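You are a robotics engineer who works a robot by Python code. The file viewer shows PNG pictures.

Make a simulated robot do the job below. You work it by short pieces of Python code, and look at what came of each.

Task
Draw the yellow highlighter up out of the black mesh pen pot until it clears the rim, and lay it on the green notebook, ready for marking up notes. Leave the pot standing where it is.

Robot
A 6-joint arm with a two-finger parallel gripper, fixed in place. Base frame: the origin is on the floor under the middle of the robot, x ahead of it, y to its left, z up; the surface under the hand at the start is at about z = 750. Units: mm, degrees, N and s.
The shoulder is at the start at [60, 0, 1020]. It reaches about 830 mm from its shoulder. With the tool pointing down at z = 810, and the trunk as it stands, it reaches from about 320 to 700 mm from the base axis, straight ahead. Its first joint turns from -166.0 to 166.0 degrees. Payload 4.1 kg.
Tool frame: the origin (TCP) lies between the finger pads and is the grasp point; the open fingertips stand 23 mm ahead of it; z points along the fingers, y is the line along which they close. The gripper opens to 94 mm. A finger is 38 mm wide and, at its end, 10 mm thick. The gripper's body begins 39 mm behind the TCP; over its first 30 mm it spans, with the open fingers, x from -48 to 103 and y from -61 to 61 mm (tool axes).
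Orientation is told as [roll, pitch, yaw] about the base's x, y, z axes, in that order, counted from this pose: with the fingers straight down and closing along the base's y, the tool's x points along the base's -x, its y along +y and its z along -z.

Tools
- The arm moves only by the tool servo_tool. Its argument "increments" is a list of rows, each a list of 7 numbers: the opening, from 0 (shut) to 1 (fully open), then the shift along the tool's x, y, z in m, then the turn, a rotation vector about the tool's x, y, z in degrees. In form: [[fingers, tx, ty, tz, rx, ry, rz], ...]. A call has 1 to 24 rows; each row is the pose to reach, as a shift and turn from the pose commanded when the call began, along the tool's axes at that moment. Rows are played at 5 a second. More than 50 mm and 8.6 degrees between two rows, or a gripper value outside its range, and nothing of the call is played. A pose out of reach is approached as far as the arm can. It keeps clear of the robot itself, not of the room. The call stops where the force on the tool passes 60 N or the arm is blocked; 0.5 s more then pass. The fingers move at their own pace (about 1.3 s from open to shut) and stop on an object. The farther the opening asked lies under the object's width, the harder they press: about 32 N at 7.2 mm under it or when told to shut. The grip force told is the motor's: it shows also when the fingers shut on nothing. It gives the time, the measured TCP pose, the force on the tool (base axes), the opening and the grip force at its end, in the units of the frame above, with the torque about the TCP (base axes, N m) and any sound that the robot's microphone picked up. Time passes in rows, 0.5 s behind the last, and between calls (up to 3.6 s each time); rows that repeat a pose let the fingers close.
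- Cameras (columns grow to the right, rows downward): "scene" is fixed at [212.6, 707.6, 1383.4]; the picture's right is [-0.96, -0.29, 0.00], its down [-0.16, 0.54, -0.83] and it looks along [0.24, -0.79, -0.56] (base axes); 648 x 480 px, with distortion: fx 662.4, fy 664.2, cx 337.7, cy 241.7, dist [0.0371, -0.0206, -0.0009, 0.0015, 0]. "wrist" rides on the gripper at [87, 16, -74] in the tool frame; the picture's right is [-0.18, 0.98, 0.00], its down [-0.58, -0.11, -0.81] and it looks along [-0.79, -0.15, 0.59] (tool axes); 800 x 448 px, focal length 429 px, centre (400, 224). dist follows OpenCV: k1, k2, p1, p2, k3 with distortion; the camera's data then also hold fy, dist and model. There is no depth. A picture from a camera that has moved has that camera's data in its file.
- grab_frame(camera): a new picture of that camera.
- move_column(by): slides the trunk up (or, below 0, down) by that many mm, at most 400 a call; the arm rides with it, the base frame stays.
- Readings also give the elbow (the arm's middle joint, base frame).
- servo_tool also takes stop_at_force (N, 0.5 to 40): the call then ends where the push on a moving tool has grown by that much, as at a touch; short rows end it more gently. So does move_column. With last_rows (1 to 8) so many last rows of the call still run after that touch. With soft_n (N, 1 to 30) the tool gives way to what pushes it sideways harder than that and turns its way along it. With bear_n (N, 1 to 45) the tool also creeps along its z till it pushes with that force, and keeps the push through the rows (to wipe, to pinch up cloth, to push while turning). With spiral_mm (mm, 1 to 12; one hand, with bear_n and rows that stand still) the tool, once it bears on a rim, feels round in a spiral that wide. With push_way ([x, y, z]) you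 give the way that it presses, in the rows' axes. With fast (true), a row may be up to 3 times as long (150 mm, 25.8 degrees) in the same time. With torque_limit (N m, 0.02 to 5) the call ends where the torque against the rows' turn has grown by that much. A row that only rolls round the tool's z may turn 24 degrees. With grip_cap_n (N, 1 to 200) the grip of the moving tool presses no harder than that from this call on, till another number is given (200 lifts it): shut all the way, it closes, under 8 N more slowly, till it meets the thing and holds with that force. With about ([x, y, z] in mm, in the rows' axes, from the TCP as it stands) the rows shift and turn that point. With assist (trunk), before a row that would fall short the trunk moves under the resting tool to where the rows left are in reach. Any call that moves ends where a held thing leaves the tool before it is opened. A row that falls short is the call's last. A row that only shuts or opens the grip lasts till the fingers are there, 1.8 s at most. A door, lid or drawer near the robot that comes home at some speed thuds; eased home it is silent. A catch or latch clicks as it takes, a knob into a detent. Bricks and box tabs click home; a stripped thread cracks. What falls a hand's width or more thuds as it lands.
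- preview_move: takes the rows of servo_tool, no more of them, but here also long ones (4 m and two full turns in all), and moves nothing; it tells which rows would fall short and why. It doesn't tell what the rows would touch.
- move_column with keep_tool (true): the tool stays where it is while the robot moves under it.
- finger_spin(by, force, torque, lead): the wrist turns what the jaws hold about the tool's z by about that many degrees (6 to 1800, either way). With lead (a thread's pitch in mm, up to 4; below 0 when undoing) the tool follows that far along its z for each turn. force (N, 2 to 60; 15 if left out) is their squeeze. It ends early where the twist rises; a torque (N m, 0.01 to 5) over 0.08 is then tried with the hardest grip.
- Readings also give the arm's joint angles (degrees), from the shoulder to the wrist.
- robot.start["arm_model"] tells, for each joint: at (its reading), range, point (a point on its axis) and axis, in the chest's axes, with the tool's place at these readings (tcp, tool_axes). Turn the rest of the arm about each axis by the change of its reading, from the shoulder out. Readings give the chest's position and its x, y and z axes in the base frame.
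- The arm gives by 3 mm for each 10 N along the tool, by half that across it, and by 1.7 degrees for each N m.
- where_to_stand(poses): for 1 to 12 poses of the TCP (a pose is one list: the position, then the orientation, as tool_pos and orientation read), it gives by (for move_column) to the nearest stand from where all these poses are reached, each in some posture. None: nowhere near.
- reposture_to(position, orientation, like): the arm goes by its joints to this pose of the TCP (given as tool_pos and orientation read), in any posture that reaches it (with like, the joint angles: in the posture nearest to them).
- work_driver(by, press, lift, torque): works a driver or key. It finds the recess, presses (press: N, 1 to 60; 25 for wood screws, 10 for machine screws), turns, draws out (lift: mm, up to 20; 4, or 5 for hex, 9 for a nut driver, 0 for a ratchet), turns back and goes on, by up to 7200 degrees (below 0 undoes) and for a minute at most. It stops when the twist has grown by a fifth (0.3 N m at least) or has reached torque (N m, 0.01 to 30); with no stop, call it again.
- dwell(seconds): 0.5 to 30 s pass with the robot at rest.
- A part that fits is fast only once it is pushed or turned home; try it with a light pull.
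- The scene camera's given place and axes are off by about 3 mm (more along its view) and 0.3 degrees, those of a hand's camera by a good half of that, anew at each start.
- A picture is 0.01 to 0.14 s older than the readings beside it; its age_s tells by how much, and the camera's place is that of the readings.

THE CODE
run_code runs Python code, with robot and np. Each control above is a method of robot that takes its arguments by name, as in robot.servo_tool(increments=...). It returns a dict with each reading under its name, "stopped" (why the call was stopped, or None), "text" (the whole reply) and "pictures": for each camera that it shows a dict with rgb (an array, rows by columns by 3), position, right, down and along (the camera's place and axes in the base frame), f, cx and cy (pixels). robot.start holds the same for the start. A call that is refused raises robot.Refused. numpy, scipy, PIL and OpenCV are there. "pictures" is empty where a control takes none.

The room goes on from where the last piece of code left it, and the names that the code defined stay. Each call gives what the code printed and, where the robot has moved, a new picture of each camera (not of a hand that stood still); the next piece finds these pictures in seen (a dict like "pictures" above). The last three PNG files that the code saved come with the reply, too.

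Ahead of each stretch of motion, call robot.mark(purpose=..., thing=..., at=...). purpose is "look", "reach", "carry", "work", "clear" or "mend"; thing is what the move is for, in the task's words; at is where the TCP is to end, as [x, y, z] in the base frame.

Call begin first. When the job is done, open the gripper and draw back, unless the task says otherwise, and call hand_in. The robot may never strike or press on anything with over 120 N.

Request:
begin()

```text
The code runs in /workdir/runs/start0.
time: 0.0
tool_pos: [483.6, 113.9, 998.9]
orientation: [-0.1, 0.0, 0.0]
contact_force: [0.3, 0.6, 0.4]
torque: [0.0, -0.01, 0.01]
grip_width: 93.9
gripper_force: 0.3
joint angles: [-15.2, 16.9, 0.0, 102.0, 0.0, 61.1, 15.1]
elbow: [181.3, 35.8, 1308.2]
trunk travel left (down, up): [-450.0, 140.0]
chest position: [0.9, -0.2, 1019.5]
chest axes: [[1.0, 0.0004, 0.0], [-0.0004, 1.0, -0.0001], [0.0, 0.0001, 1.0]]
at 0 s; pictures: scene, wrist
```

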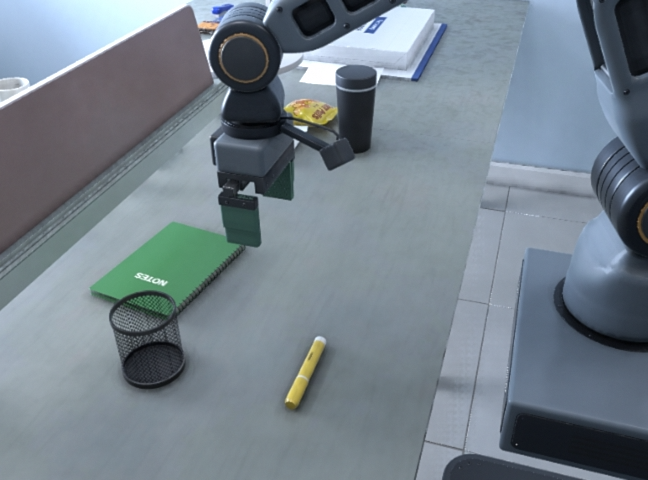

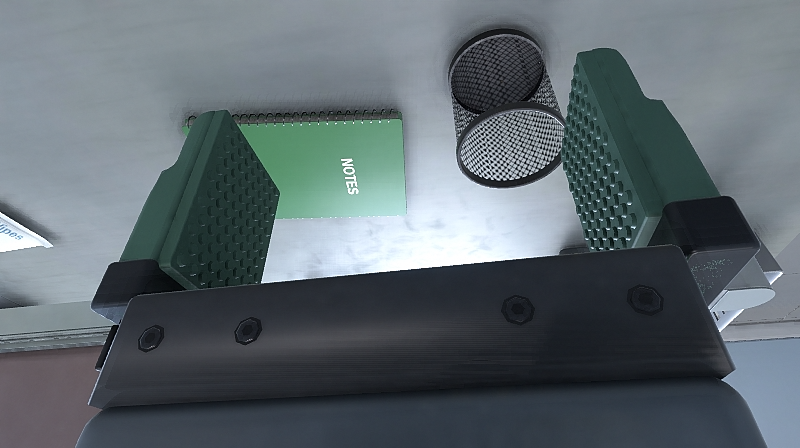

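```python
from PIL import Image
import cv2
print(robot.start.keys())
P=robot.start['pictures']
for k,v in P.items():
    print(k,{a:b for a,b in v.items() if a!='rgb'})
s=robot.grab_frame(camera='scene')
print(s.keys())
im=Image.fromarray(P['scene']['rgb'])
im.crop((260,310,360,430)).resize((800,960),Image.BICUBIC).save('a.png')
im.crop((70,200,270,410)).resize((1000,1050),Image.BICUBIC).save('b.png')
im.resize((1296,960),Image.BICUBIC).save('c.png')
print(robot.start['arm_model'])
```

```text
dict_keys(['stopped', 'text', 'time', 'tool_pos', 'orientation', 'contact_force', 'torque', 'grip_width', 'gripper_force', 'joint angles', 'elbow', 'trunk travel left (down, up)', 'chest position', 'chest axes', 'pictures', 'arm_model'])
scene {'position': array([ 212.6,  707.6, 1383.4]), 'right': array([-0.9571, -0.2897,  0.    ]), 'down': array([-0.1635,  0.5403, -0.8255]), 'along': array([ 0.2392, -0.7901, -0.5645]), 'f': 662.4, 'cx': 337.7, 'cy': 241.7, 'fy': 664.2, 'dist': array([ 0.0371, -0.0206, -0.0009,  0.0015,  0.    ]), 'model': 'radial', 'age_s': 0.046}
wrist {'position': array([ 396.1,  130. , 1071.3]), 'right': array([ 0.1854,  0.9827, -0.0014]), 'down': array([ 0.5818, -0.1086,  0.8061]), 'along': array([ 0.792 , -0.1504, -0.5918]), 'f': 429.1, 'cx': 400.0, 'cy': 224.0, 'age_s': 0.037}
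dict_keys(['stopped', 'text', 'taken', 'pictures'])
{'at': [-15.15, 16.95, 0.0, 101.99, 0.0, 61.06, 15.13], 'range': [[-164.0, 164.0], [-84.0, 118.0], [0.0, 0.0], [2.0, 147.0], [-164.0, 164.0], [-115.0, 115.0], [-172.0, 172.0]], 'point': [[60.0, -0.1, -160.8], [60.0, -0.1, 0.1], [86.3, 7.0, 89.7], [181.3, 32.7, 288.1], [289.2, 62.0, 267.7], [482.7, 114.4, 156.8], [482.7, 114.4, 86.8]], 'axis': [[0.0, 0.0001, -1.0], [-0.2614, 0.9652, 0.0001], [0.0, 0.0, 0.0], [-0.2614, 0.9652, 0.0001], [0.8447, 0.2288, -0.4839], [-0.2614, 0.9652, 0.0], [0.0, 0.0, -1.0]], 'slides': [False, False, False, False, False, False, False], 'tcp': [482.7, 114.4, -20.2], 'tool_axes': [[-1.0, -0.0004, 0.0], [-0.0004, 1.0, 0.0], [0.0, 0.0, -1.0]]}
at 0 s; pictures: a.png, b.png, c.png
```

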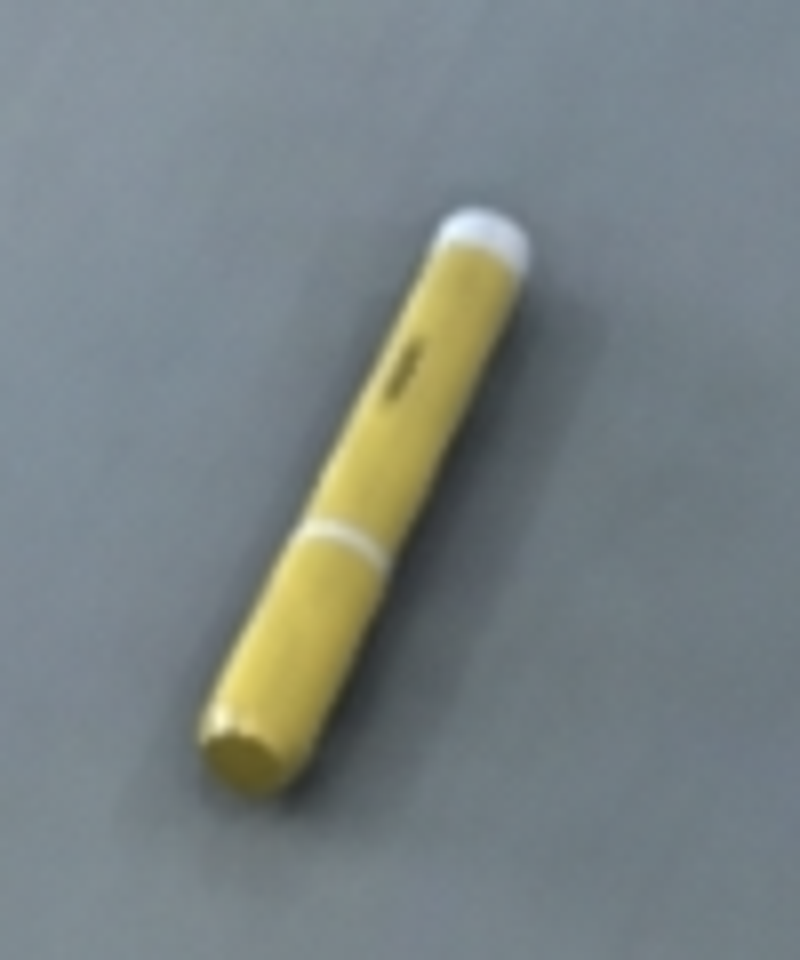

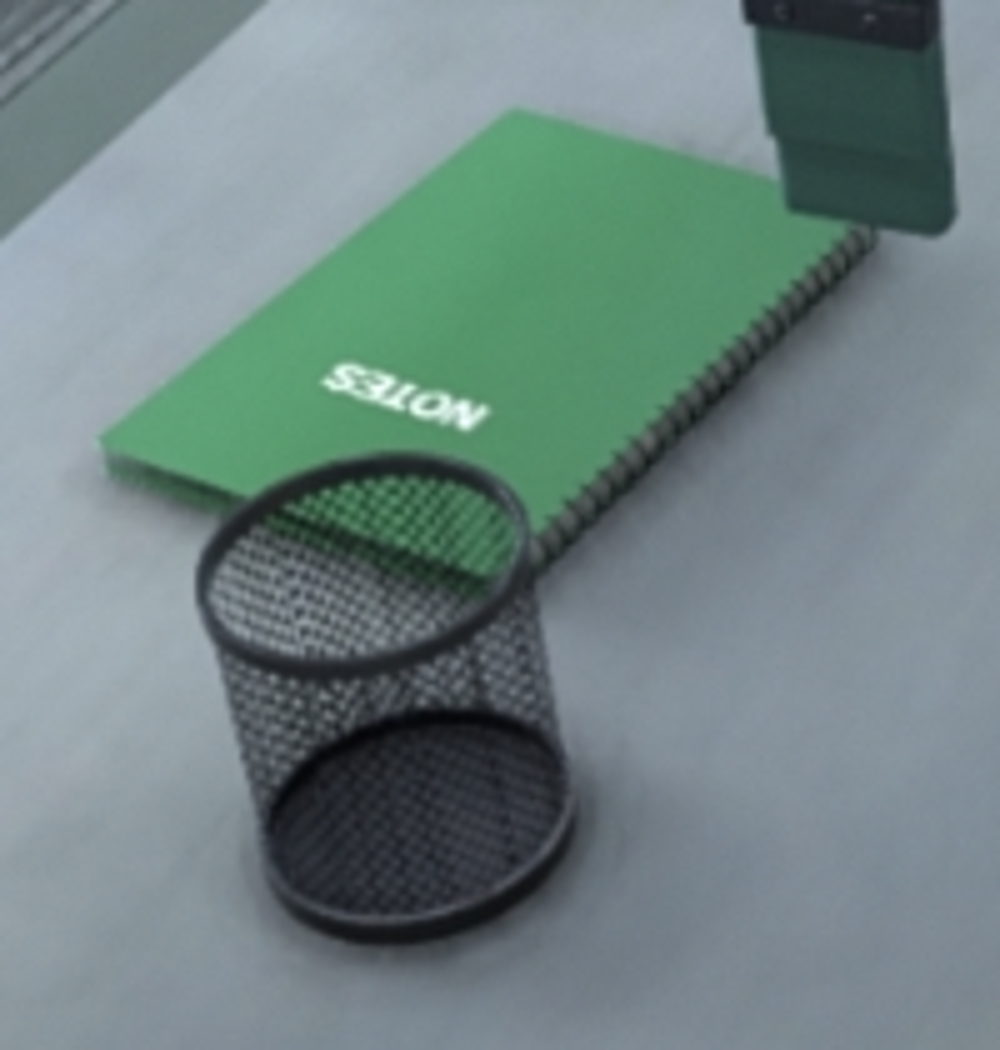

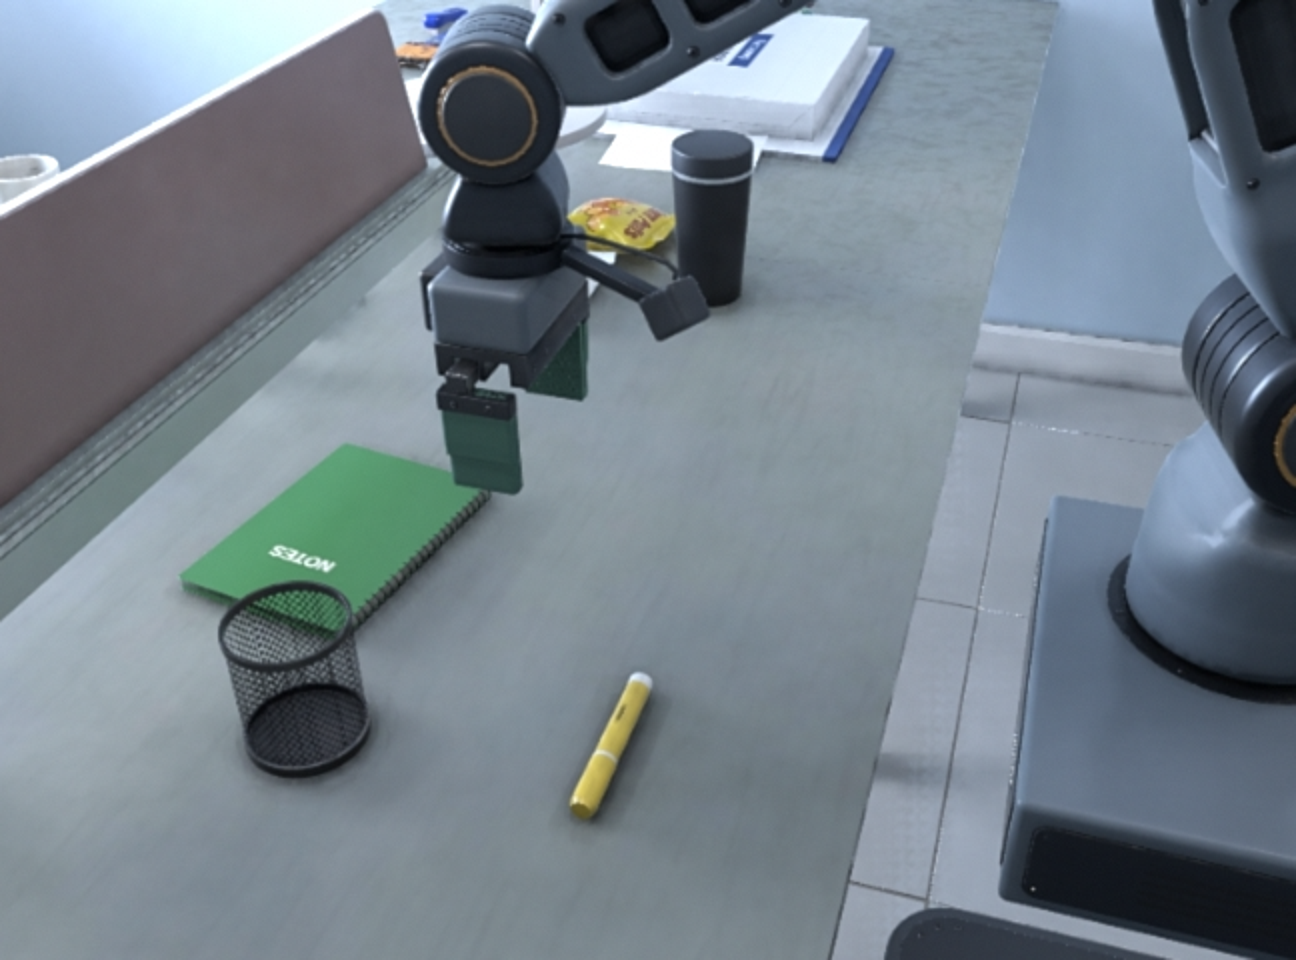

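```python
w=Image.fromarray(P['wrist']['rgb'])
w.crop((430,0,800,360)).resize((1110,1080),Image.BICUBIC).save('a.png')
im.crop((170,0,470,170)).resize((1500,850),Image.BICUBIC).save('b.png')
w.crop((0,60,430,360)).resize((1290,900),Image.BICUBIC).save('c.png')
def ray(c,u,v):
    if 'dist' in c:
        K=np.array([[c['f'],0,c['cx']],[0,c.get('fy',c['f']),c['cy']],[0,0,1]])
        x,y=cv2.undistortPoints(np.array([[[u,v]]],float),K,np.array(c['dist']))[0,0]
    else:
        x,y=(u-c['cx'])/c['f'],(v-c['cy'])/c['f']
    d=c['along']+x*c['right']+y*c['down']
    return np.array(c['position'],float),d/np.linalg.norm(d)
def onz(c,u,v,z):
    o,d=ray(c,u,v); return o+d*(z-o[2])/d[2]
def proj(c,p):
    q=np.array(p,float)-c['position']
    x,y=q@c['right']/(q@c['along']),q@c['down']/(q@c['along'])
    if 'dist' in c:
        k1,k2,p1,p2,k3=c['dist'];r=x*x+y*y;f=1+k1*r+k2*r*r
        x,y=x*f+2*p1*x*y+p2*(r+2*x*x),y*f+p1*(r+2*y*y)+2*p2*x*y
    return np.array([c['cx']+c['f']*x,c['cy']+c.get('fy',c['f'])*y])
def tri(a,b):
    A=np.zeros((3,3));B=np.zeros(3)
    for o,d in (a,b):
        M=np.eye(3)-np.outer(d,d);A+=M;B+=M@o
    p=np.linalg.solve(A,B)
    return p,[np.linalg.norm(np.cross(p-o,d)) for o,d in (a,b)]
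S=P['scene'];W=P['wrist']
print('pen ends',onz(S,320.5,339.5,758),onz(S,290.5,405,758))
print('nb corner',tri(ray(S,90.3,288),ray(W,406,214)))
print('nb',[onz(S,u,v,760).round(1) for u,v in [(90.3,288),(173,221.5),(245,245),(173,318)]])
print('nbW',[onz(W,u,v,760).round(1) for u,v in [(406,214),(402,118),(184,128)]])
print('pot bottom',onz(S,154,365,752),onz(W,497,72,752))
print('pot top',tri(ray(S,143,312.5),ray(W,512,144)))
print('pot bot',tri(ray(S,154,365),ray(W,497,72)))
print('notes',tri(ray(S,151,279),ray(W,349.5,176.5)))
```

```text
pen ends [431.40141246  66.67216774 758.        ] [430.45500544 188.46126589 758.        ]
nb corner (array([798.39149236,  60.75583232, 758.18380971]), [np.float64(1.1295810008773544), np.float64(1.1295810008772333)])
nb [array([798.2,  61.5, 760. ]), array([ 769.4, -141.2,  760. ]), array([ 620.8, -111.2,  760. ]), array([645.8,  87.1, 760. ])]
nbW [array([794.3,  61.6, 760. ]), array([651.6,  83.2, 760. ]), array([ 625.5, -120.5,  760. ])]
pot bottom [629.58227683 170.87276128 752.        ] [624.50570739 170.09640695 752.        ]
pot top (array([628.62853321, 169.46192405, 839.14909427]), [np.float64(2.637243091185668), np.float64(2.6372430911854035)])
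pot bot (array([628.361622  , 170.38560443, 750.13176545]), [np.float64(2.051374583181528), np.float64(2.051374583181561)])
notes (array([724.33605017,  11.89721918, 755.96887095]), [np.float64(0.9694256065566296), np.float64(0.9694256065566931)])
at 0 s; pictures: a.png, b.png, c.png
```

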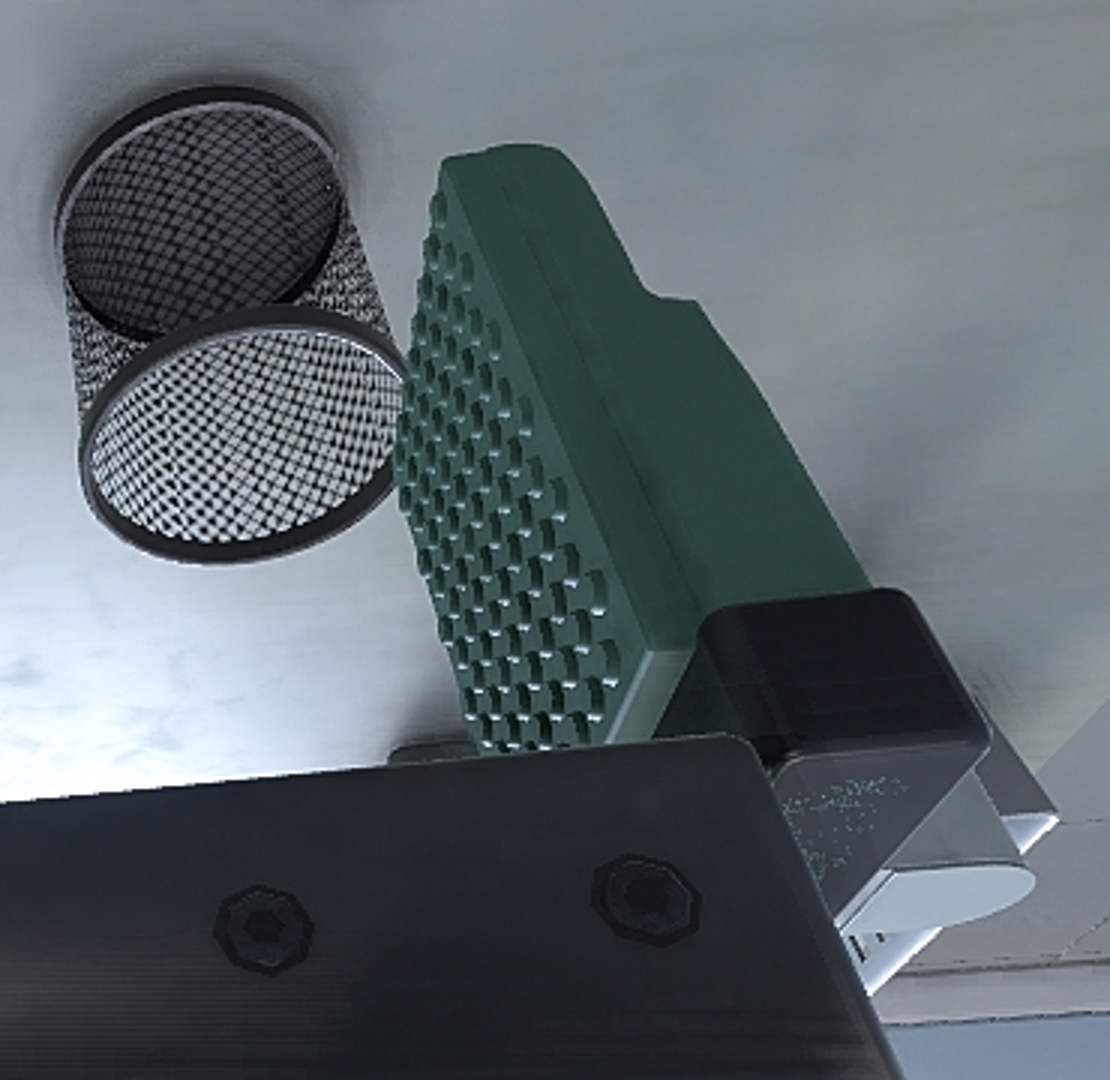

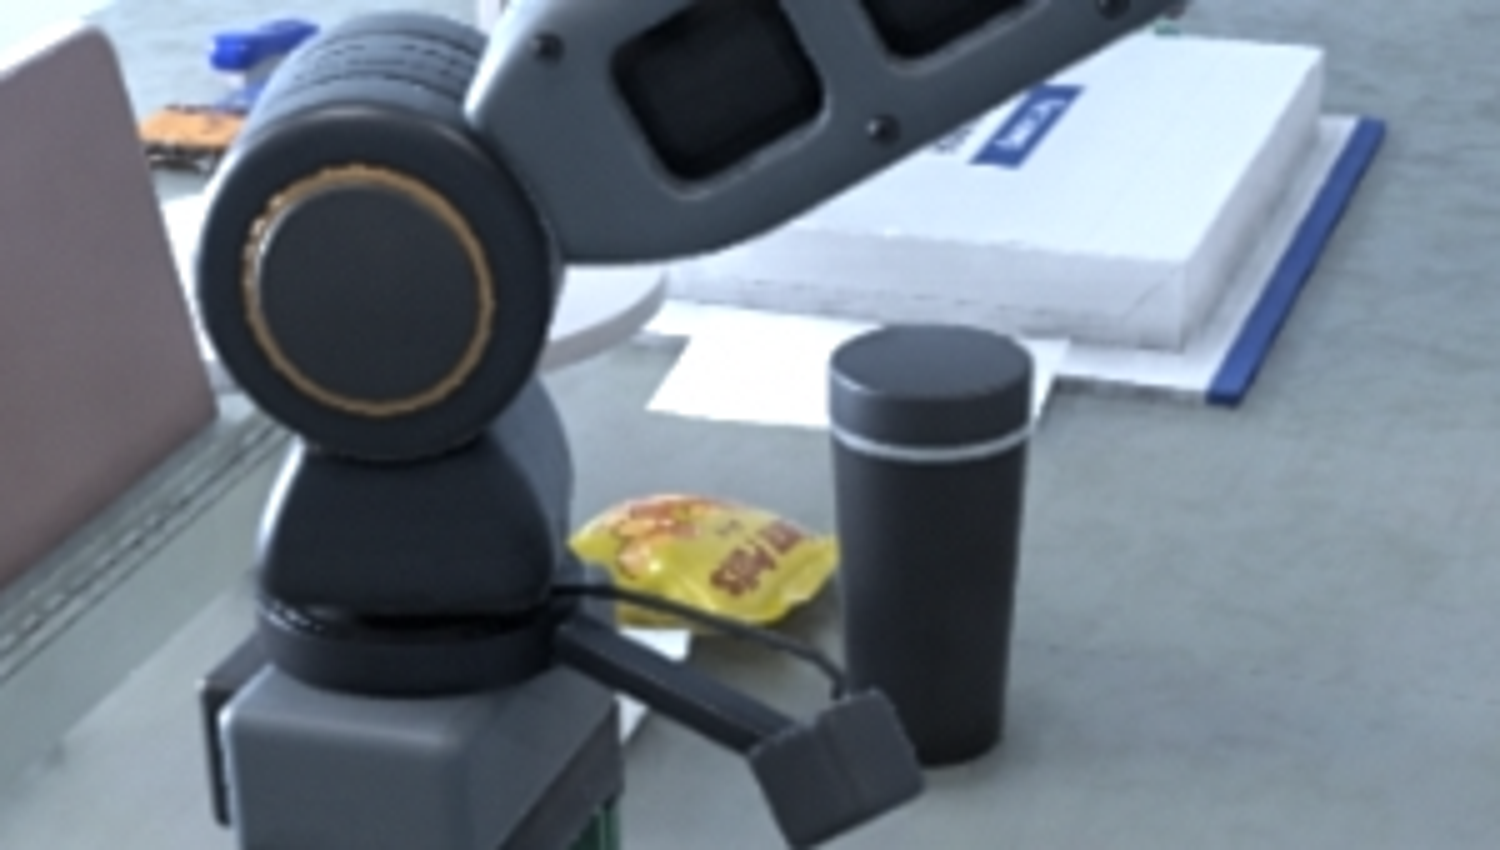

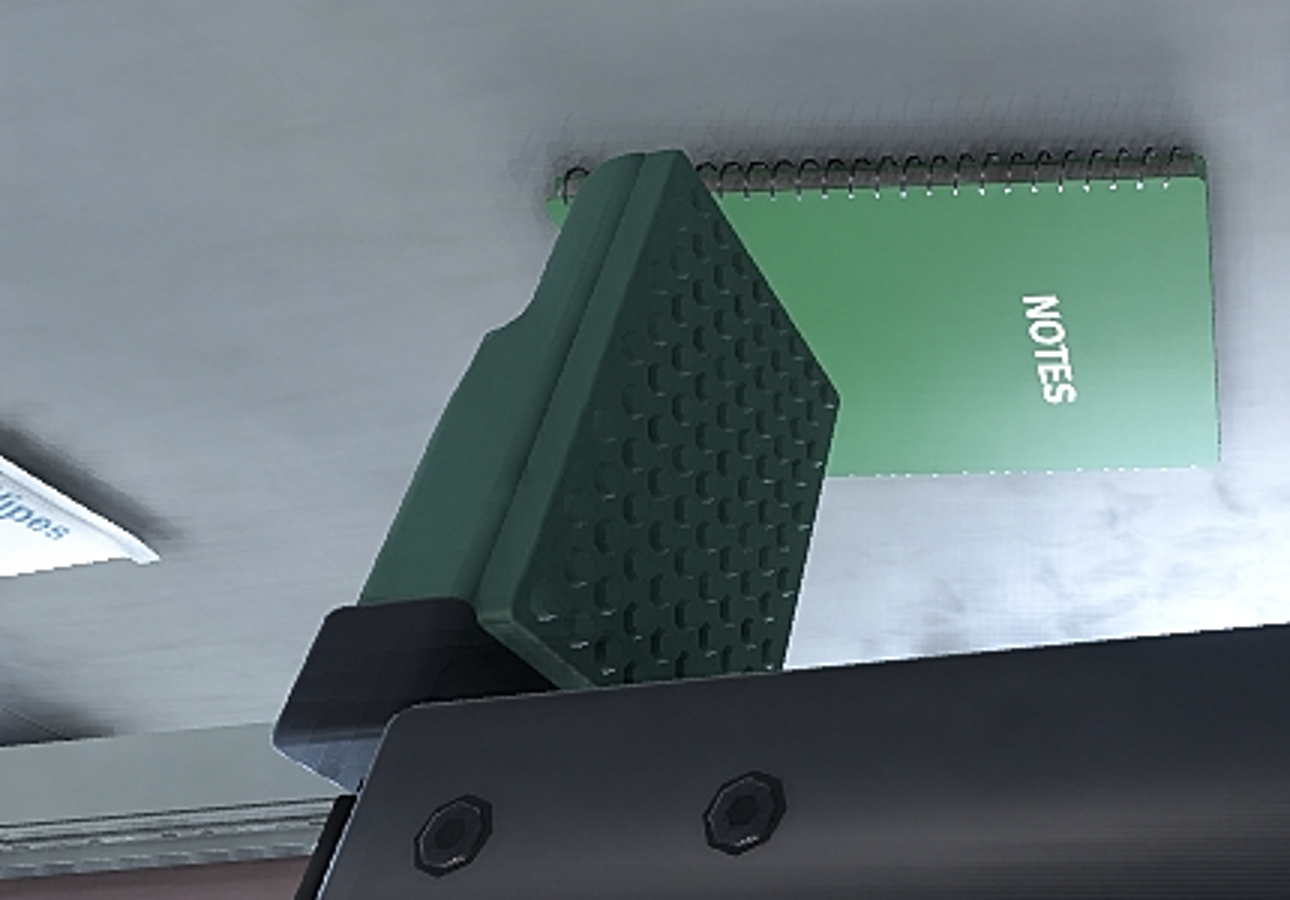

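```python
from scipy.spatial.transform import Rotation as Rot
R0=np.diag([-1.,1,-1])
def Rof(o): return Rot.from_euler('xyz',o,degrees=True).as_matrix()@R0
rgb=S['rgb'].astype(float)
ye=(rgb[...,0]+rgb[...,1])/2-rgb[...,2]
L=[];Rr=[]
for v in range(348,399,3):
    row=ye[v,275:335]; bg=np.median(row); th=(row.max()+bg)/2
    i=np.where(row>th)[0]
    a=i[0]-(row[i[0]]-th)/(row[i[0]]-row[i[0]-1]); b=i[-1]+(row[i[-1]]-th)/(row[i[-1]]-row[i[-1]+1])
    pa,pb=onz(S,275+a,v,758),onz(S,275+b,v,758)
    print(v,((pa+pb)/2).round(1),round(pa[0]-pb[0],1))
for x in (680,690,700,710):
    print(x,robot.where_to_stand(poses=[[431,127,776,0,0,90],[x,-25,786,0,0,82],[x,-25,860,0,0,82]])['text'])
def mkrows(p0,R_0,wps):
    rows=[]
    for g,p,R in wps:
        d=R_0.T@(np.array(p)-p0)/1000
        rv=Rot.from_matrix(R_0.T@R).as_rotvec(degrees=True)
        rows.append([float(g),*map(float,d),*map(float,rv)])
    return rows
p0=np.array(robot.start['tool_pos']);Rc=Rof(robot.start['orientation'])
print(robot.preview_move(increments=mkrows(p0,Rc,[(0.5,[431,127,825],Rof([0,0,90])),(0.5,[431,127,776],Rof([0,0,90])),(0.5,[450,110,860],Rof([0,0,90])),(0.5,[690,-25,850],Rof([0,0,82])),(0.5,[690,-25,785],Rof([0,0,82])),(0.5,[660,-25,880],Rof([0,0,82]))]))['text'])
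```

```text
348 [431.6  84.2 758. ] 15.8
351 [431.5  90.2 758. ] 16.1
354 [431.4  96.2 758. ] 16.1
357 [431.5 102.1 758. ] 16.3
360 [431.6 108.  758. ] 16.6
363 [431.6 113.8 758. ] 15.9
366 [431.6 119.5 758. ] 16.0
369 [431.6 125.1 758. ] 16.3
372 [431.5 130.7 758. ] 16.1
375 [430.5 136.  758. ] 14.8
378 [432.1 142.  758. ] 15.8
381 [432.4 147.5 758. ] 15.4
384 [431.6 152.6 758. ] 16.6
387 [431.6 158.  758. ] 16.9
390 [431.7 163.3 758. ] 17.0
393 [431.7 168.5 758. ] 17.1
396 [431.6 173.6 758. ] 16.9
680 by: None
690 by: None
700 by: None
710 by: None
every row is in reach
at 0 s; pictures: scene, wrist
```

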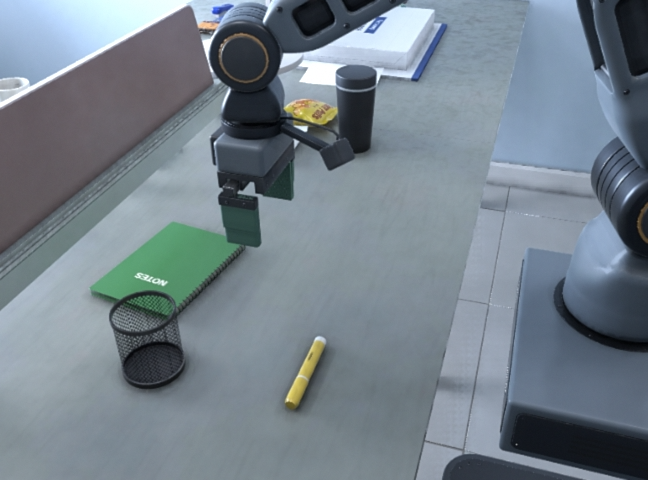

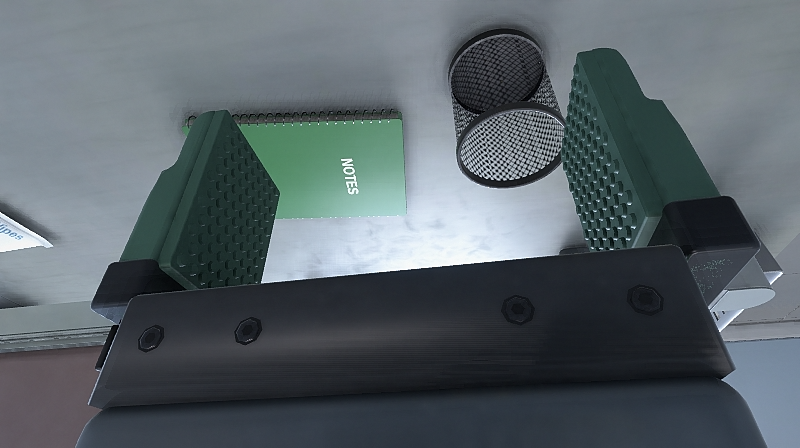

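```python
for ps in ([431,127,776,0,0,90],[431,127,776,0,0,-90],[680,-25,786,0,0,82],[690,-25,786,0,0,82],[700,-25,786,0,0,82],[680,-25,860,0,0,82],[660,-25,786,0,0,82]):
    print(ps,robot.where_to_stand(poses=[ps]))
for x in (690,700,710,720):
    print(x,robot.preview_move(increments=mkrows(p0,Rc,[(0.5,[431,127,776],Rof([0,0,90])),(0.5,[450,110,860],Rof([0,0,90])),(0.5,[x,-25,830],Rof([0,0,82])),(0.5,[x,-25,785],Rof([0,0,82]))]))['text'])
```

```text
[431, 127, 776, 0, 0, 90] {'stopped': None, 'text': 'by: 0.0', 'by': 0.0, 'pictures': {}}
[431, 127, 776, 0, 0, -90] {'stopped': None, 'text': 'by: 0.0', 'by': 0.0, 'pictures': {}}
[680, -25, 786, 0, 0, 82] {'stopped': None, 'text': 'by: None', 'by': None, 'pictures': {}}
[690, -25, 786, 0, 0, 82] {'stopped': None, 'text': 'by: None', 'by': None, 'pictures': {}}
[700, -25, 786, 0, 0, 82] {'stopped': None, 'text': 'by: None', 'by': None, 'pictures': {}}
[680, -25, 860, 0, 0, 82] {'stopped': None, 'text': 'by: None', 'by': None, 'pictures': {}}
[660, -25, 786, 0, 0, 82] {'stopped': None, 'text': 'by: 0.0', 'by': 0.0, 'pictures': {}}
690 every row is in reach
700 every row is in reach
710 every row is in reach
720 would fall short: row 3, 4 (row 3: the arm is stretched; short by 7.0 mm and 0.0 degrees; no clear posture reaches the last pose from here; it does with the tool turned by [-4.0, -30.0, 0.0] degrees about the base axes; with assist the robot looks for a place from which the rows are in reach)
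at 0 s; pictures: scene, wrist
```

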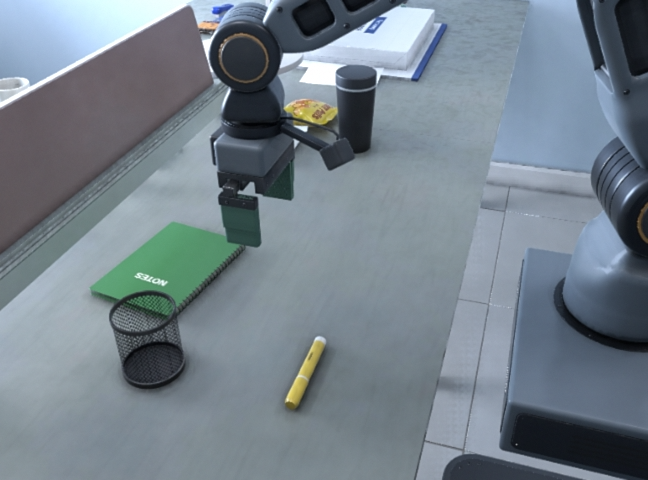

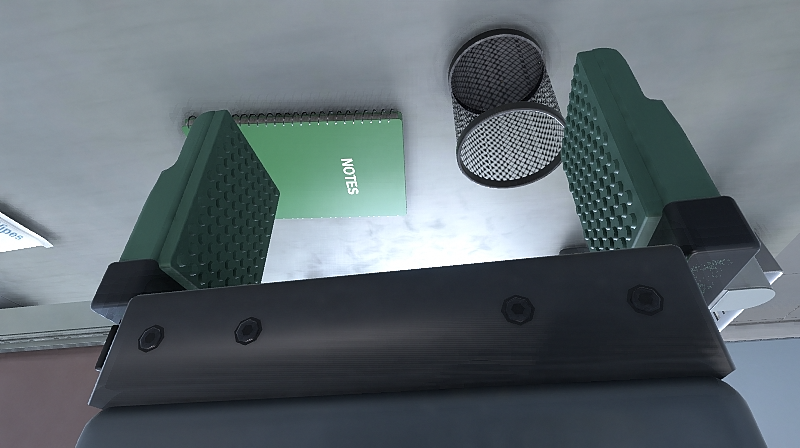

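```python
cmd={'p':p0.copy(),'R':Rc.copy()}
def play(wps,**kw):
    r=robot.servo_tool(increments=mkrows(cmd['p'],cmd['R'],wps),**kw)
    if r['stopped']:
        cmd['p']=np.array(r['tool_pos']);cmd['R']=Rof(r['orientation'])
    else:
        cmd['p']=np.array(wps[-1][1],float);cmd['R']=wps[-1][2]
    print(r['text']);return r
ease=lambda t:(1-np.cos(np.pi*t))/2
tgt=np.array([431,127,820.])
n=18;wps=[]
for i in range(1,n+1):
    s=ease(i/n)
    wps.append((1-0.5*s,p0+(tgt-p0)*s,Rof([0,0,90*s])))
robot.mark(purpose='reach',thing='yellow highlighter',at=[431,127,776])
r=play(wps)
```

```text
time: 3.9
tool_pos: [430.2, 127.7, 821.7]
orientation: [0.2, -0.1, 90.0]
contact_force: [-1.0, -0.3, -0.6]
torque: [-0.01, 0.02, 0.02]
grip_width: 47.0
gripper_force: 0.0
joint angles: [-18.9, 30.5, 0.0, 119.0, 0.3, 30.7, -71.4]
elbow: [240.5, 62.9, 1269.4]
joints allow a turn about the tool's z of: [240.0, -100.0]
trunk travel left (down, up): [-450.0, 140.0]
chest position: [0.9, -0.2, 1019.5]
chest axes: [[1.0, 0.0, 0.0], [0.0, 1.0, -0.0001], [0.0, 0.0001, 1.0]]
at 4 s; pictures: scene, wrist
```

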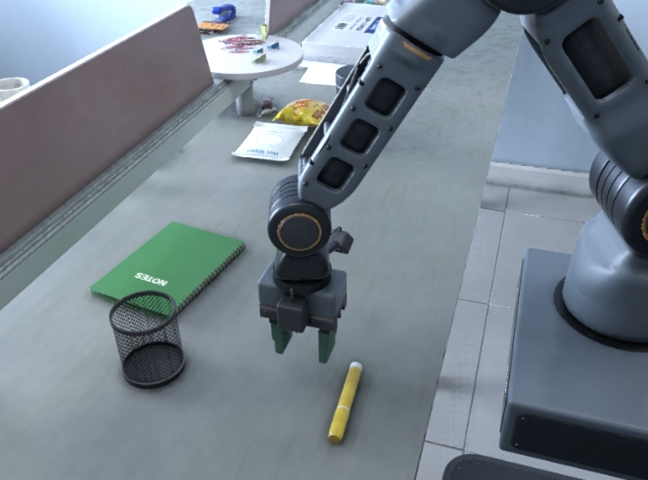

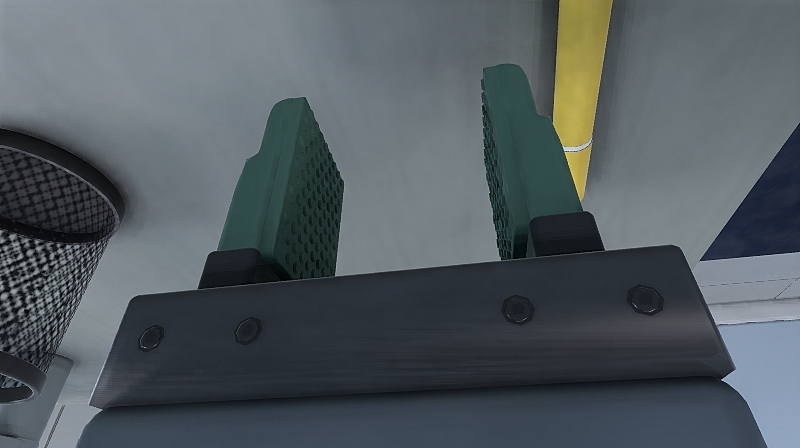

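```python
def penaxis(S,z=758,box=(300,400,350,460)):
    rgb=S['rgb'].astype(float)
    ye=(rgb[...,0]+rgb[...,1])/2-rgb[...,2]
    u0,u1,v0,v1=box
    m=ye[v0:v1,u0:u1]>35
    vs=np.where(m.any(1))[0]+v0
    out=[]
    for v in range(vs[0]+5,vs[-1]-7,2):
        row=ye[v,u0:u1]; bg=np.median(row); th=(row.max()+bg)/2
        i=np.where(row>th)[0]
        a=i[0]-(row[i[0]]-th)/(row[i[0]]-row[i[0]-1]); b=i[-1]+(row[i[-1]]-th)/(row[i[-1]]-row[i[-1]+1])
        out.append((onz(S,u0+a,v,z)+onz(S,u0+b,v,z))/2)
    out=np.array(out);k=np.polyfit(out[:,1],out[:,0],1)
    return k,vs[0],vs[-1],out[0],out[-1]
print(penaxis(r['pictures']['scene']))
print(penaxis(seen['scene']))
g=robot.grab_frame(camera='scene');print(g['text']);S2=g['pictures']['scene']
print(penaxis(S2))
W2=robot.grab_frame(camera='wrist')['pictures']['wrist']
Image.fromarray(S2['rgb']).crop((250,320,450,470)).resize((1200,900),Image.BICUBIC).save('a.png')
Image.fromarray(W2['rgb']).crop((480,0,680,240)).resize((800,960),Image.BICUBIC).save('b.png')
print(onz(S2,356.5,365,758),onz(S2,335,439,758))
for v,(a,b) in {2:(559,612),100:(555,599)}.items(): print(onz(W2,(a+b)/2,v,758))
```

```text
Traceback (most recent call last):
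  File "code6", line 15, in <module>
    print(penaxis(r['pictures']['scene']))
                  ~~~~~~~~~~~~~^^^^^^^^^
KeyError: 'scene'
at 4 s; pictures: none, as the robot has not moved
```

```python
print(penaxis(seen['scene']))
g=robot.grab_frame(camera='scene');print(g['text']);S2=g['pictures']['scene']
print(penaxis(S2))
W2=robot.grab_frame(camera='wrist')['pictures']['wrist']
Image.fromarray(S2['rgb']).crop((250,320,450,470)).resize((1200,900),Image.BICUBIC).save('a.png')
Image.fromarray(W2['rgb']).crop((480,0,680,240)).resize((800,960),Image.BICUBIC).save('b.png')
print(onz(S2,356.5,365,758),onz(S2,335,439,758))
for v,(a,b) in {2:(559,612),100:(555,599)}.items(): print(onz(W2,(a+b)/2,v,758))
print('band',tri(ray(S2,344,406.5),ray(W2,578,149)))
```

```text
(array([-5.55273579e-02,  3.77268696e+02]), np.int64(367), np.int64(441), array([370.90330425, 112.35788465, 758.        ]), array([364.91273979, 211.61111772, 758.        ]))
taken
(array([-5.53898473e-02,  3.77246037e+02]), np.int64(367), np.int64(441), array([370.89452001, 112.35519871, 758.        ]), array([364.89281425, 211.60507009, 758.        ]))
[371.02942534  99.21727611 758.        ] [363.13142569 221.6318728  758.        ]
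[368.47244932 120.12880718 758.        ]
[365.6355586  159.21933697 758.        ]
band (array([364.69619611, 178.3544086 , 765.88638299]), [np.float64(0.24676430757023035), np.float64(0.2467643075701938)])
at 4 s; pictures: a.png, b.png
```

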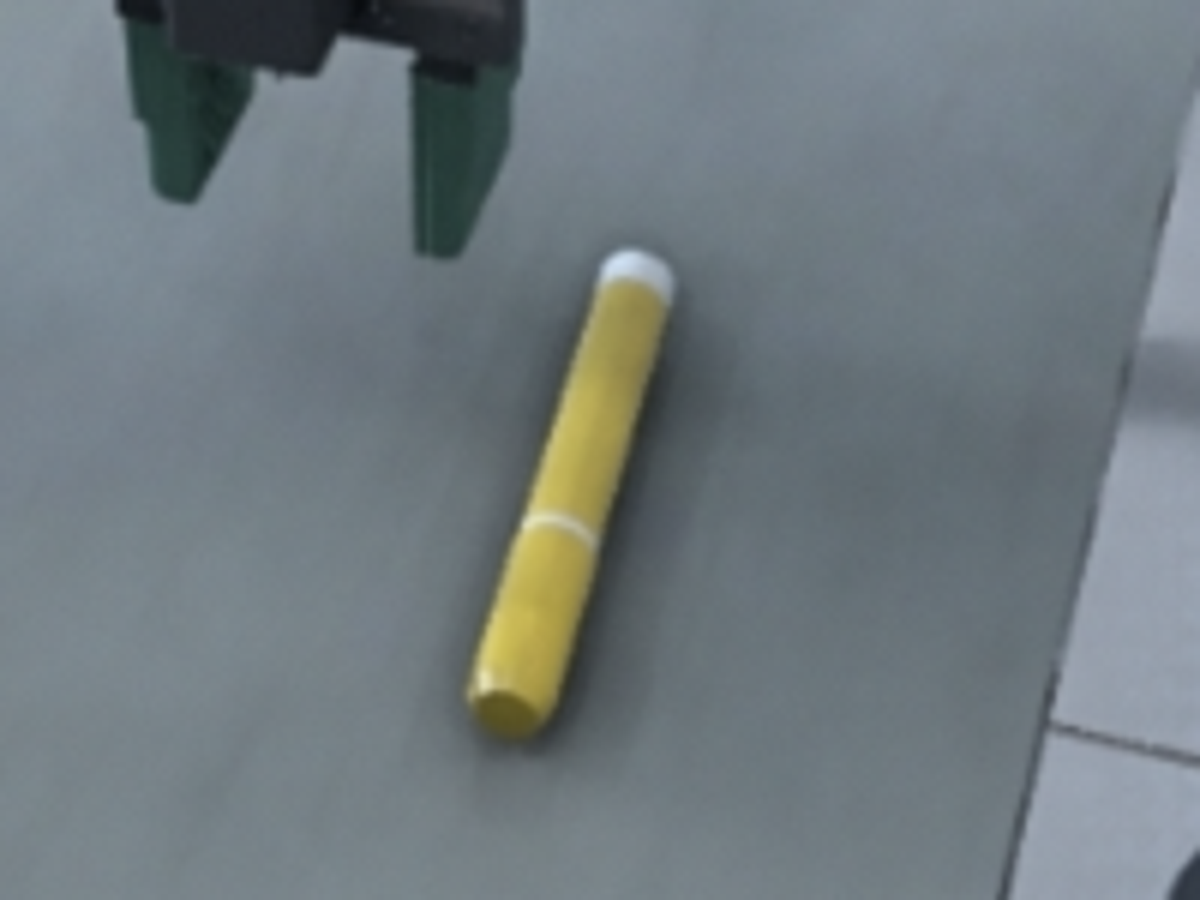

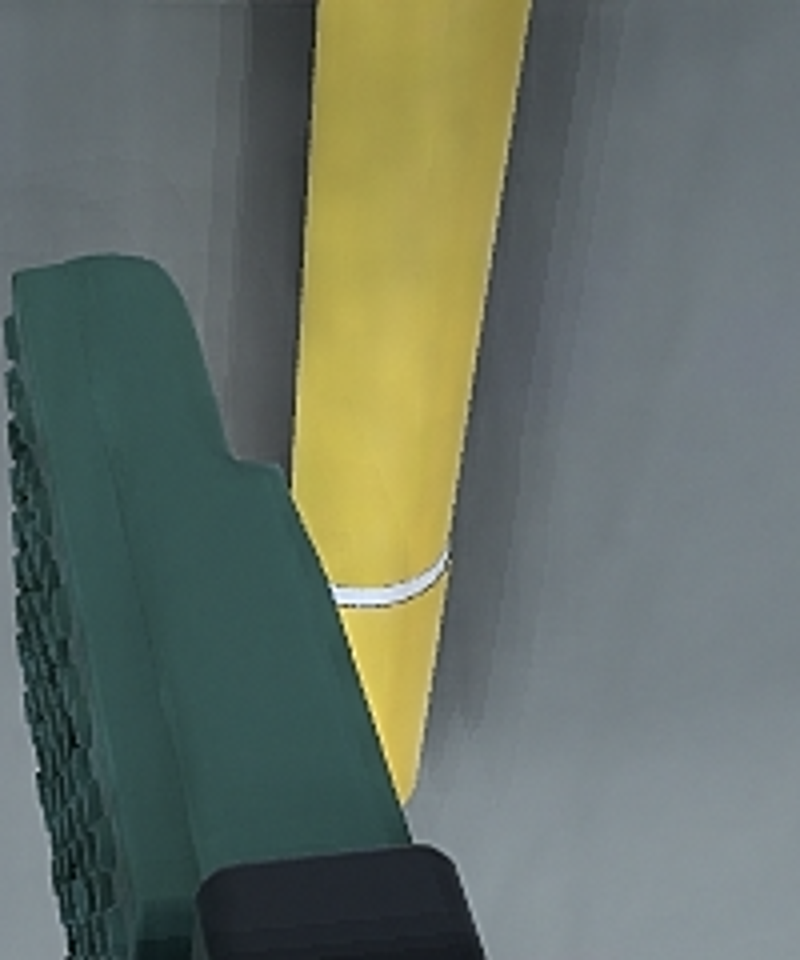

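```python
robot.mark(purpose='reach',thing='yellow highlighter',at=[366.5,161,776])
a=cmd['p'].copy();b=np.array([366.5,161,800.]);n=8;wps=[]
for i in range(1,n+1):
    s=ease(i/n);p=a+(b-a)*s;p[2]=a[2]+(b[2]-a[2])*s**3
    wps.append((0.5,p,Rof([0,0,90+3.5*s])))
print(robot.preview_move(increments=mkrows(cmd['p'],cmd['R'],wps+[(0.5,[366.5,161,775],Rof([0,0,93.5]))]))['text'])
r=play(wps)
```

```text
every row is in reach
time: 5.8
tool_pos: [366.2, 159.2, 801.0]
orientation: [-0.1, 0.2, 93.7]
contact_force: [0.0, -0.2, -0.6]
torque: [0.0, 0.01, 0.01]
grip_width: 47.0
gripper_force: 0.1
joint angles: [-27.8, 29.0, 0.0, 128.6, -0.3, 22.4, -65.6]
elbow: [222.1, 83.3, 1274.3]
joints allow a turn about the tool's z of: [240.0, -100.0]
trunk travel left (down, up): [-450.0, 140.0]
chest position: [0.9, -0.1, 1019.5]
chest axes: [[1.0, 0.0, 0.0], [0.0, 1.0, -0.0002], [0.0, 0.0002, 1.0]]
at 6 s; pictures: scene, wrist
```

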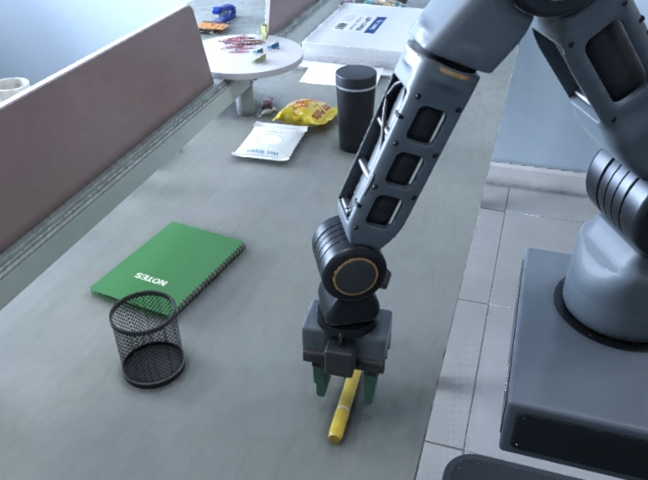

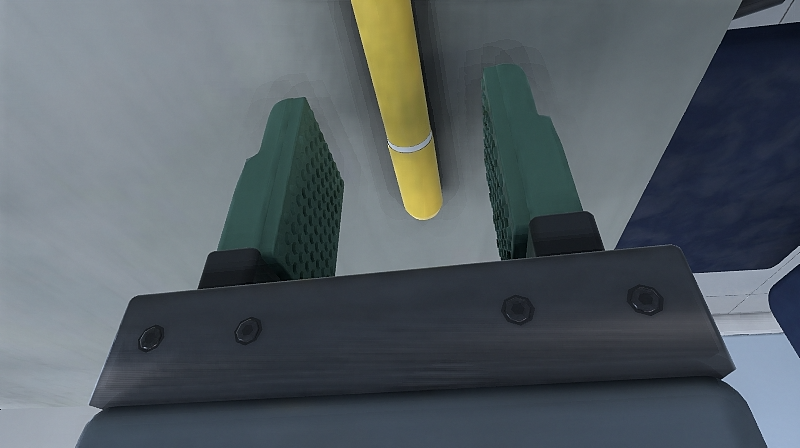

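```python
W3=seen['wrist']
def edges(W,v,u0=320,u1=470):
    rgb=W['rgb'].astype(float);ye=(rgb[...,0]+rgb[...,1])/2-rgb[...,2]
    row=ye[v,u0:u1];i=np.where(row>35)[0];return u0+i[0]-.5,u0+i[-1]+.5
for v in (3,40,80,120,170,195):
    a_,b_=edges(W3,v)
    pa,pb=onz(W3,a_,v,758),onz(W3,b_,v,758)
    print(v,a_,b_,((pa+pb)/2).round(1),np.linalg.norm(pa-pb).round(1))
print('band',tri(ray(W2,578,149),ray(W3,410,150)), tri(ray(S2,344,406.5),ray(W3,410,150)))
```

```text
3 350.5 410.5 [367.  129.2 758. ] 16.1
40 360.5 415.5 [366.5 139.9 758. ] 15.9
80 371.5 421.5 [365.8 153.5 758. ] 15.7
120 382.5 427.5 [364.9 169.6 758. ] 15.4
170 393.5 437.5 [363.6 194.7 758. ] 17.1
195 400.5 441.5 [362.7 210.  758. ] 17.1
band (array([364.1783828 , 178.22563862, 764.92063017]), [np.float64(0.7514558292413087), np.float64(0.7514558292413355)]) (array([364.61613616, 177.50042894, 764.75143423]), [np.float64(0.5784423040435375), np.float64(0.578442304043535)])
at 6 s; pictures: none, as the robot has not moved
```

```python
Rg=Rof([0,0,93.3])
a=cmd['p'].copy();b=np.array([365.6,161,774.5]);n=6
wps=[(0.5-0.15*ease(i/n),a+(b-a)*ease(i/n),Rg) for i in range(1,n+1)]
r=play(wps,stop_at_force=6)
if not r['stopped']:
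    r=play([(0,b,Rg),(0,b,Rg)],grip_cap_n=20)
```

```text
time: 7.8
tool_pos: [364.4, 162.4, 776.0]
orientation: [0.0, 0.0, 93.2]
contact_force: [-0.1, -0.2, -0.5]
torque: [-0.01, 0.01, -0.01]
grip_width: 33.2
gripper_force: 0.1
joint angles: [-28.1, 33.5, 0.0, 127.8, -0.4, 18.7, -64.8]
elbow: [242.7, 97.5, 1259.2]
joints allow a turn about the tool's z of: [240.0, -100.0]
trunk travel left (down, up): [-450.0, 140.0]
chest position: [0.9, -0.2, 1019.5]
chest axes: [[1.0, 0.0, 0.0], [0.0, 1.0, -0.0001], [0.0, 0.0001, 1.0]]
time: 9.4
tool_pos: [364.4, 162.6, 775.9]
orientation: [0.0, 0.0, 93.2]
contact_force: [0.6, -0.2, -0.5]
mean force: [0.05, -0.29, 0.06]
torque: [0.02, 0.02, -0.01]
grip_width: 16.0
gripper_force: 18.3
joint angles: [-28.1, 33.6, 0.0, 127.7, -0.5, 18.7, -64.7]
elbow: [241.1, 96.9, 1263.2]
joints allow a turn about the tool's z of: [240.0, -100.0]
trunk travel left (down, up): [-450.0, 140.0]
chest position: [0.9, -0.2, 1019.5]
chest axes: [[1.0, 0.0, 0.0], [0.0, 1.0, -0.0001], [0.0, 0.0001, 1.0]]
at 9 s; pictures: scene, wrist
```

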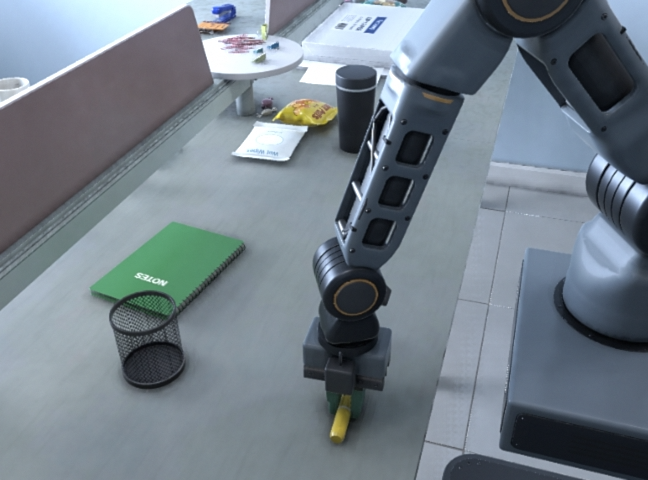

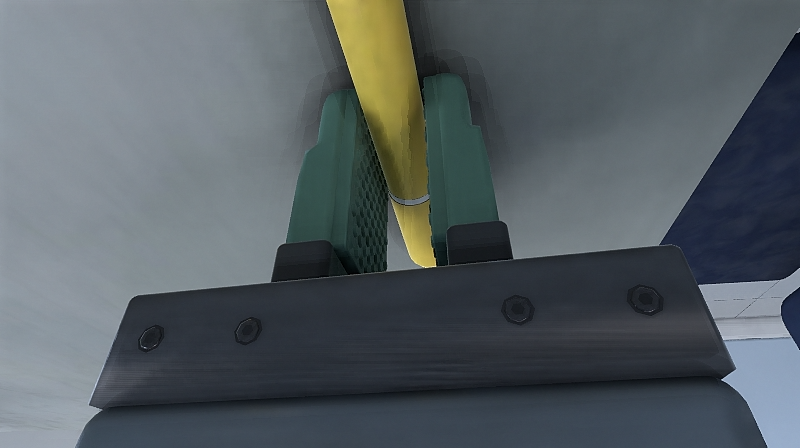

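```python
Wg=seen['wrist']
robot.mark(purpose='carry',thing='yellow highlighter',at=[692,-27,785])
a=cmd['p'].copy();b=np.array([692,-27,806.])
C=[a,a+[0,0,150],np.array([570,-10,895.]),np.array([692,-27,890.]),b]
from math import comb
tt=np.linspace(0,1,400);cur=sum(comb(4,k)*((1-tt)**(4-k)*tt**k)[:,None]*C[k] for k in range(5))
sl=np.r_[0,np.cumsum(np.linalg.norm(np.diff(cur,axis=0),axis=1))]
n=22;wps=[]
for i in range(1,n+1):
    s=ease(i/n);p=np.array([np.interp(s*sl[-1],sl,cur[:,k]) for k in range(3)])
    wps.append((0,p,Rof([0,0,93.3+(82-93.3)*np.clip((s-0.08)/0.85,0,1)])))
print(np.array([w[1] for w in wps]).round(0))
pv=robot.preview_move(increments=mkrows(cmd['p'],cmd['R'],wps))['text'];print(pv)
if pv.startswith('every'): r=play(wps)
```

```text
[[366. 161. 777.]
 [366. 161. 784.]
 [367. 160. 796.]
 [371. 157. 811.]
 [379. 150. 829.]
 [392. 140. 846.]
 [410. 126. 860.]
 [432. 110. 872.]
 [457.  93. 880.]
 [484.  75. 885.]
 [513.  57. 888.]
 [542.  40. 888.]
 [570.  24. 886.]
 [598.   9. 882.]
 [624.  -3. 876.]
 [648. -13. 867.]
 [667. -20. 855.]
 [681. -24. 841.]
 [689. -26. 827.]
 [691. -27. 816.]
 [692. -27. 808.]
 [692. -27. 806.]]
every row is in reach
time: 14.1
tool_pos: [690.5, -26.8, 806.0]
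orientation: [0.0, 0.2, 82.3]
contact_force: [-0.8, 0.4, -0.4]
torque: [0.0, 0.02, 0.0]
grip_width: 16.0
gripper_force: 18.3
joint angles: [2.3, 71.7, 0.0, 41.7, -0.1, 66.6, -84.5]
elbow: [367.2, -11.2, 1086.1]
joints allow a turn about the tool's z of: [250.0, -80.0]
trunk travel left (down, up): [-450.0, 140.0]
chest position: [0.9, -0.3, 1019.5]
chest axes: [[1.0, 0.0, 0.0], [0.0, 1.0, 0.0], [0.0, 0.0, 1.0]]
at 14 s; pictures: scene, wrist
```

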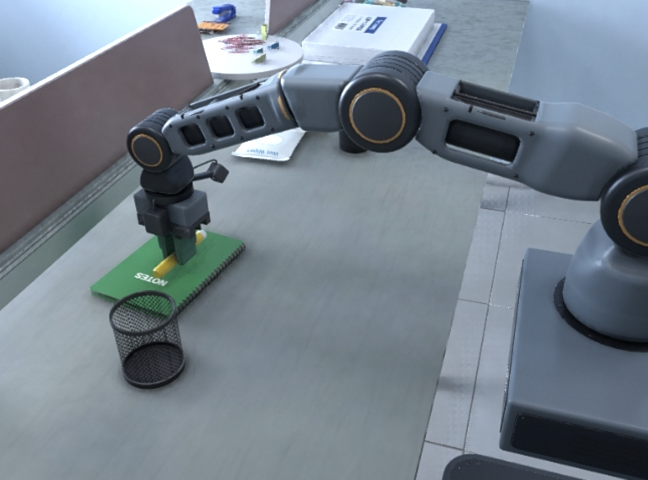

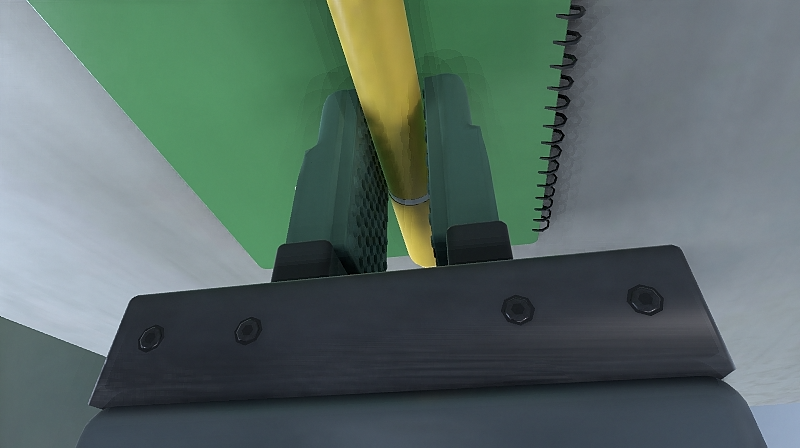

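```python
Rp=Rof([0,0,82])
zs=[802,798,794.5,792,790,788.5,787,785.5,784,782.5,781,779.5]
r=play([(0,[692,-27,z],Rp) for z in zs],stop_at_force=2.5)
```

```text
time: 16.2
tool_pos: [691.0, -26.5, 788.5]
orientation: [0.0, 0.2, 82.3]
contact_force: [-0.3, 0.7, 0.0]
torque: [-0.03, 0.01, 0.01]
grip_width: 16.0
gripper_force: 17.4
joint angles: [2.3, 73.9, 0.0, 40.6, -0.1, 65.6, -84.4]
elbow: [372.0, -11.2, 1071.8]
joints allow a turn about the tool's z of: [250.0, -80.0]
trunk travel left (down, up): [-450.0, 140.0]
chest position: [0.9, -0.2, 1019.5]
chest axes: [[1.0, 0.0, 0.0], [0.0, 1.0, -0.0001], [0.0, 0.0001, 1.0]]
stopped in row 8: the force on the tool changed by as much as was asked; the commanded pose now lies on the row's line, as far along as the tool got
at 16 s; pictures: scene, wrist
```

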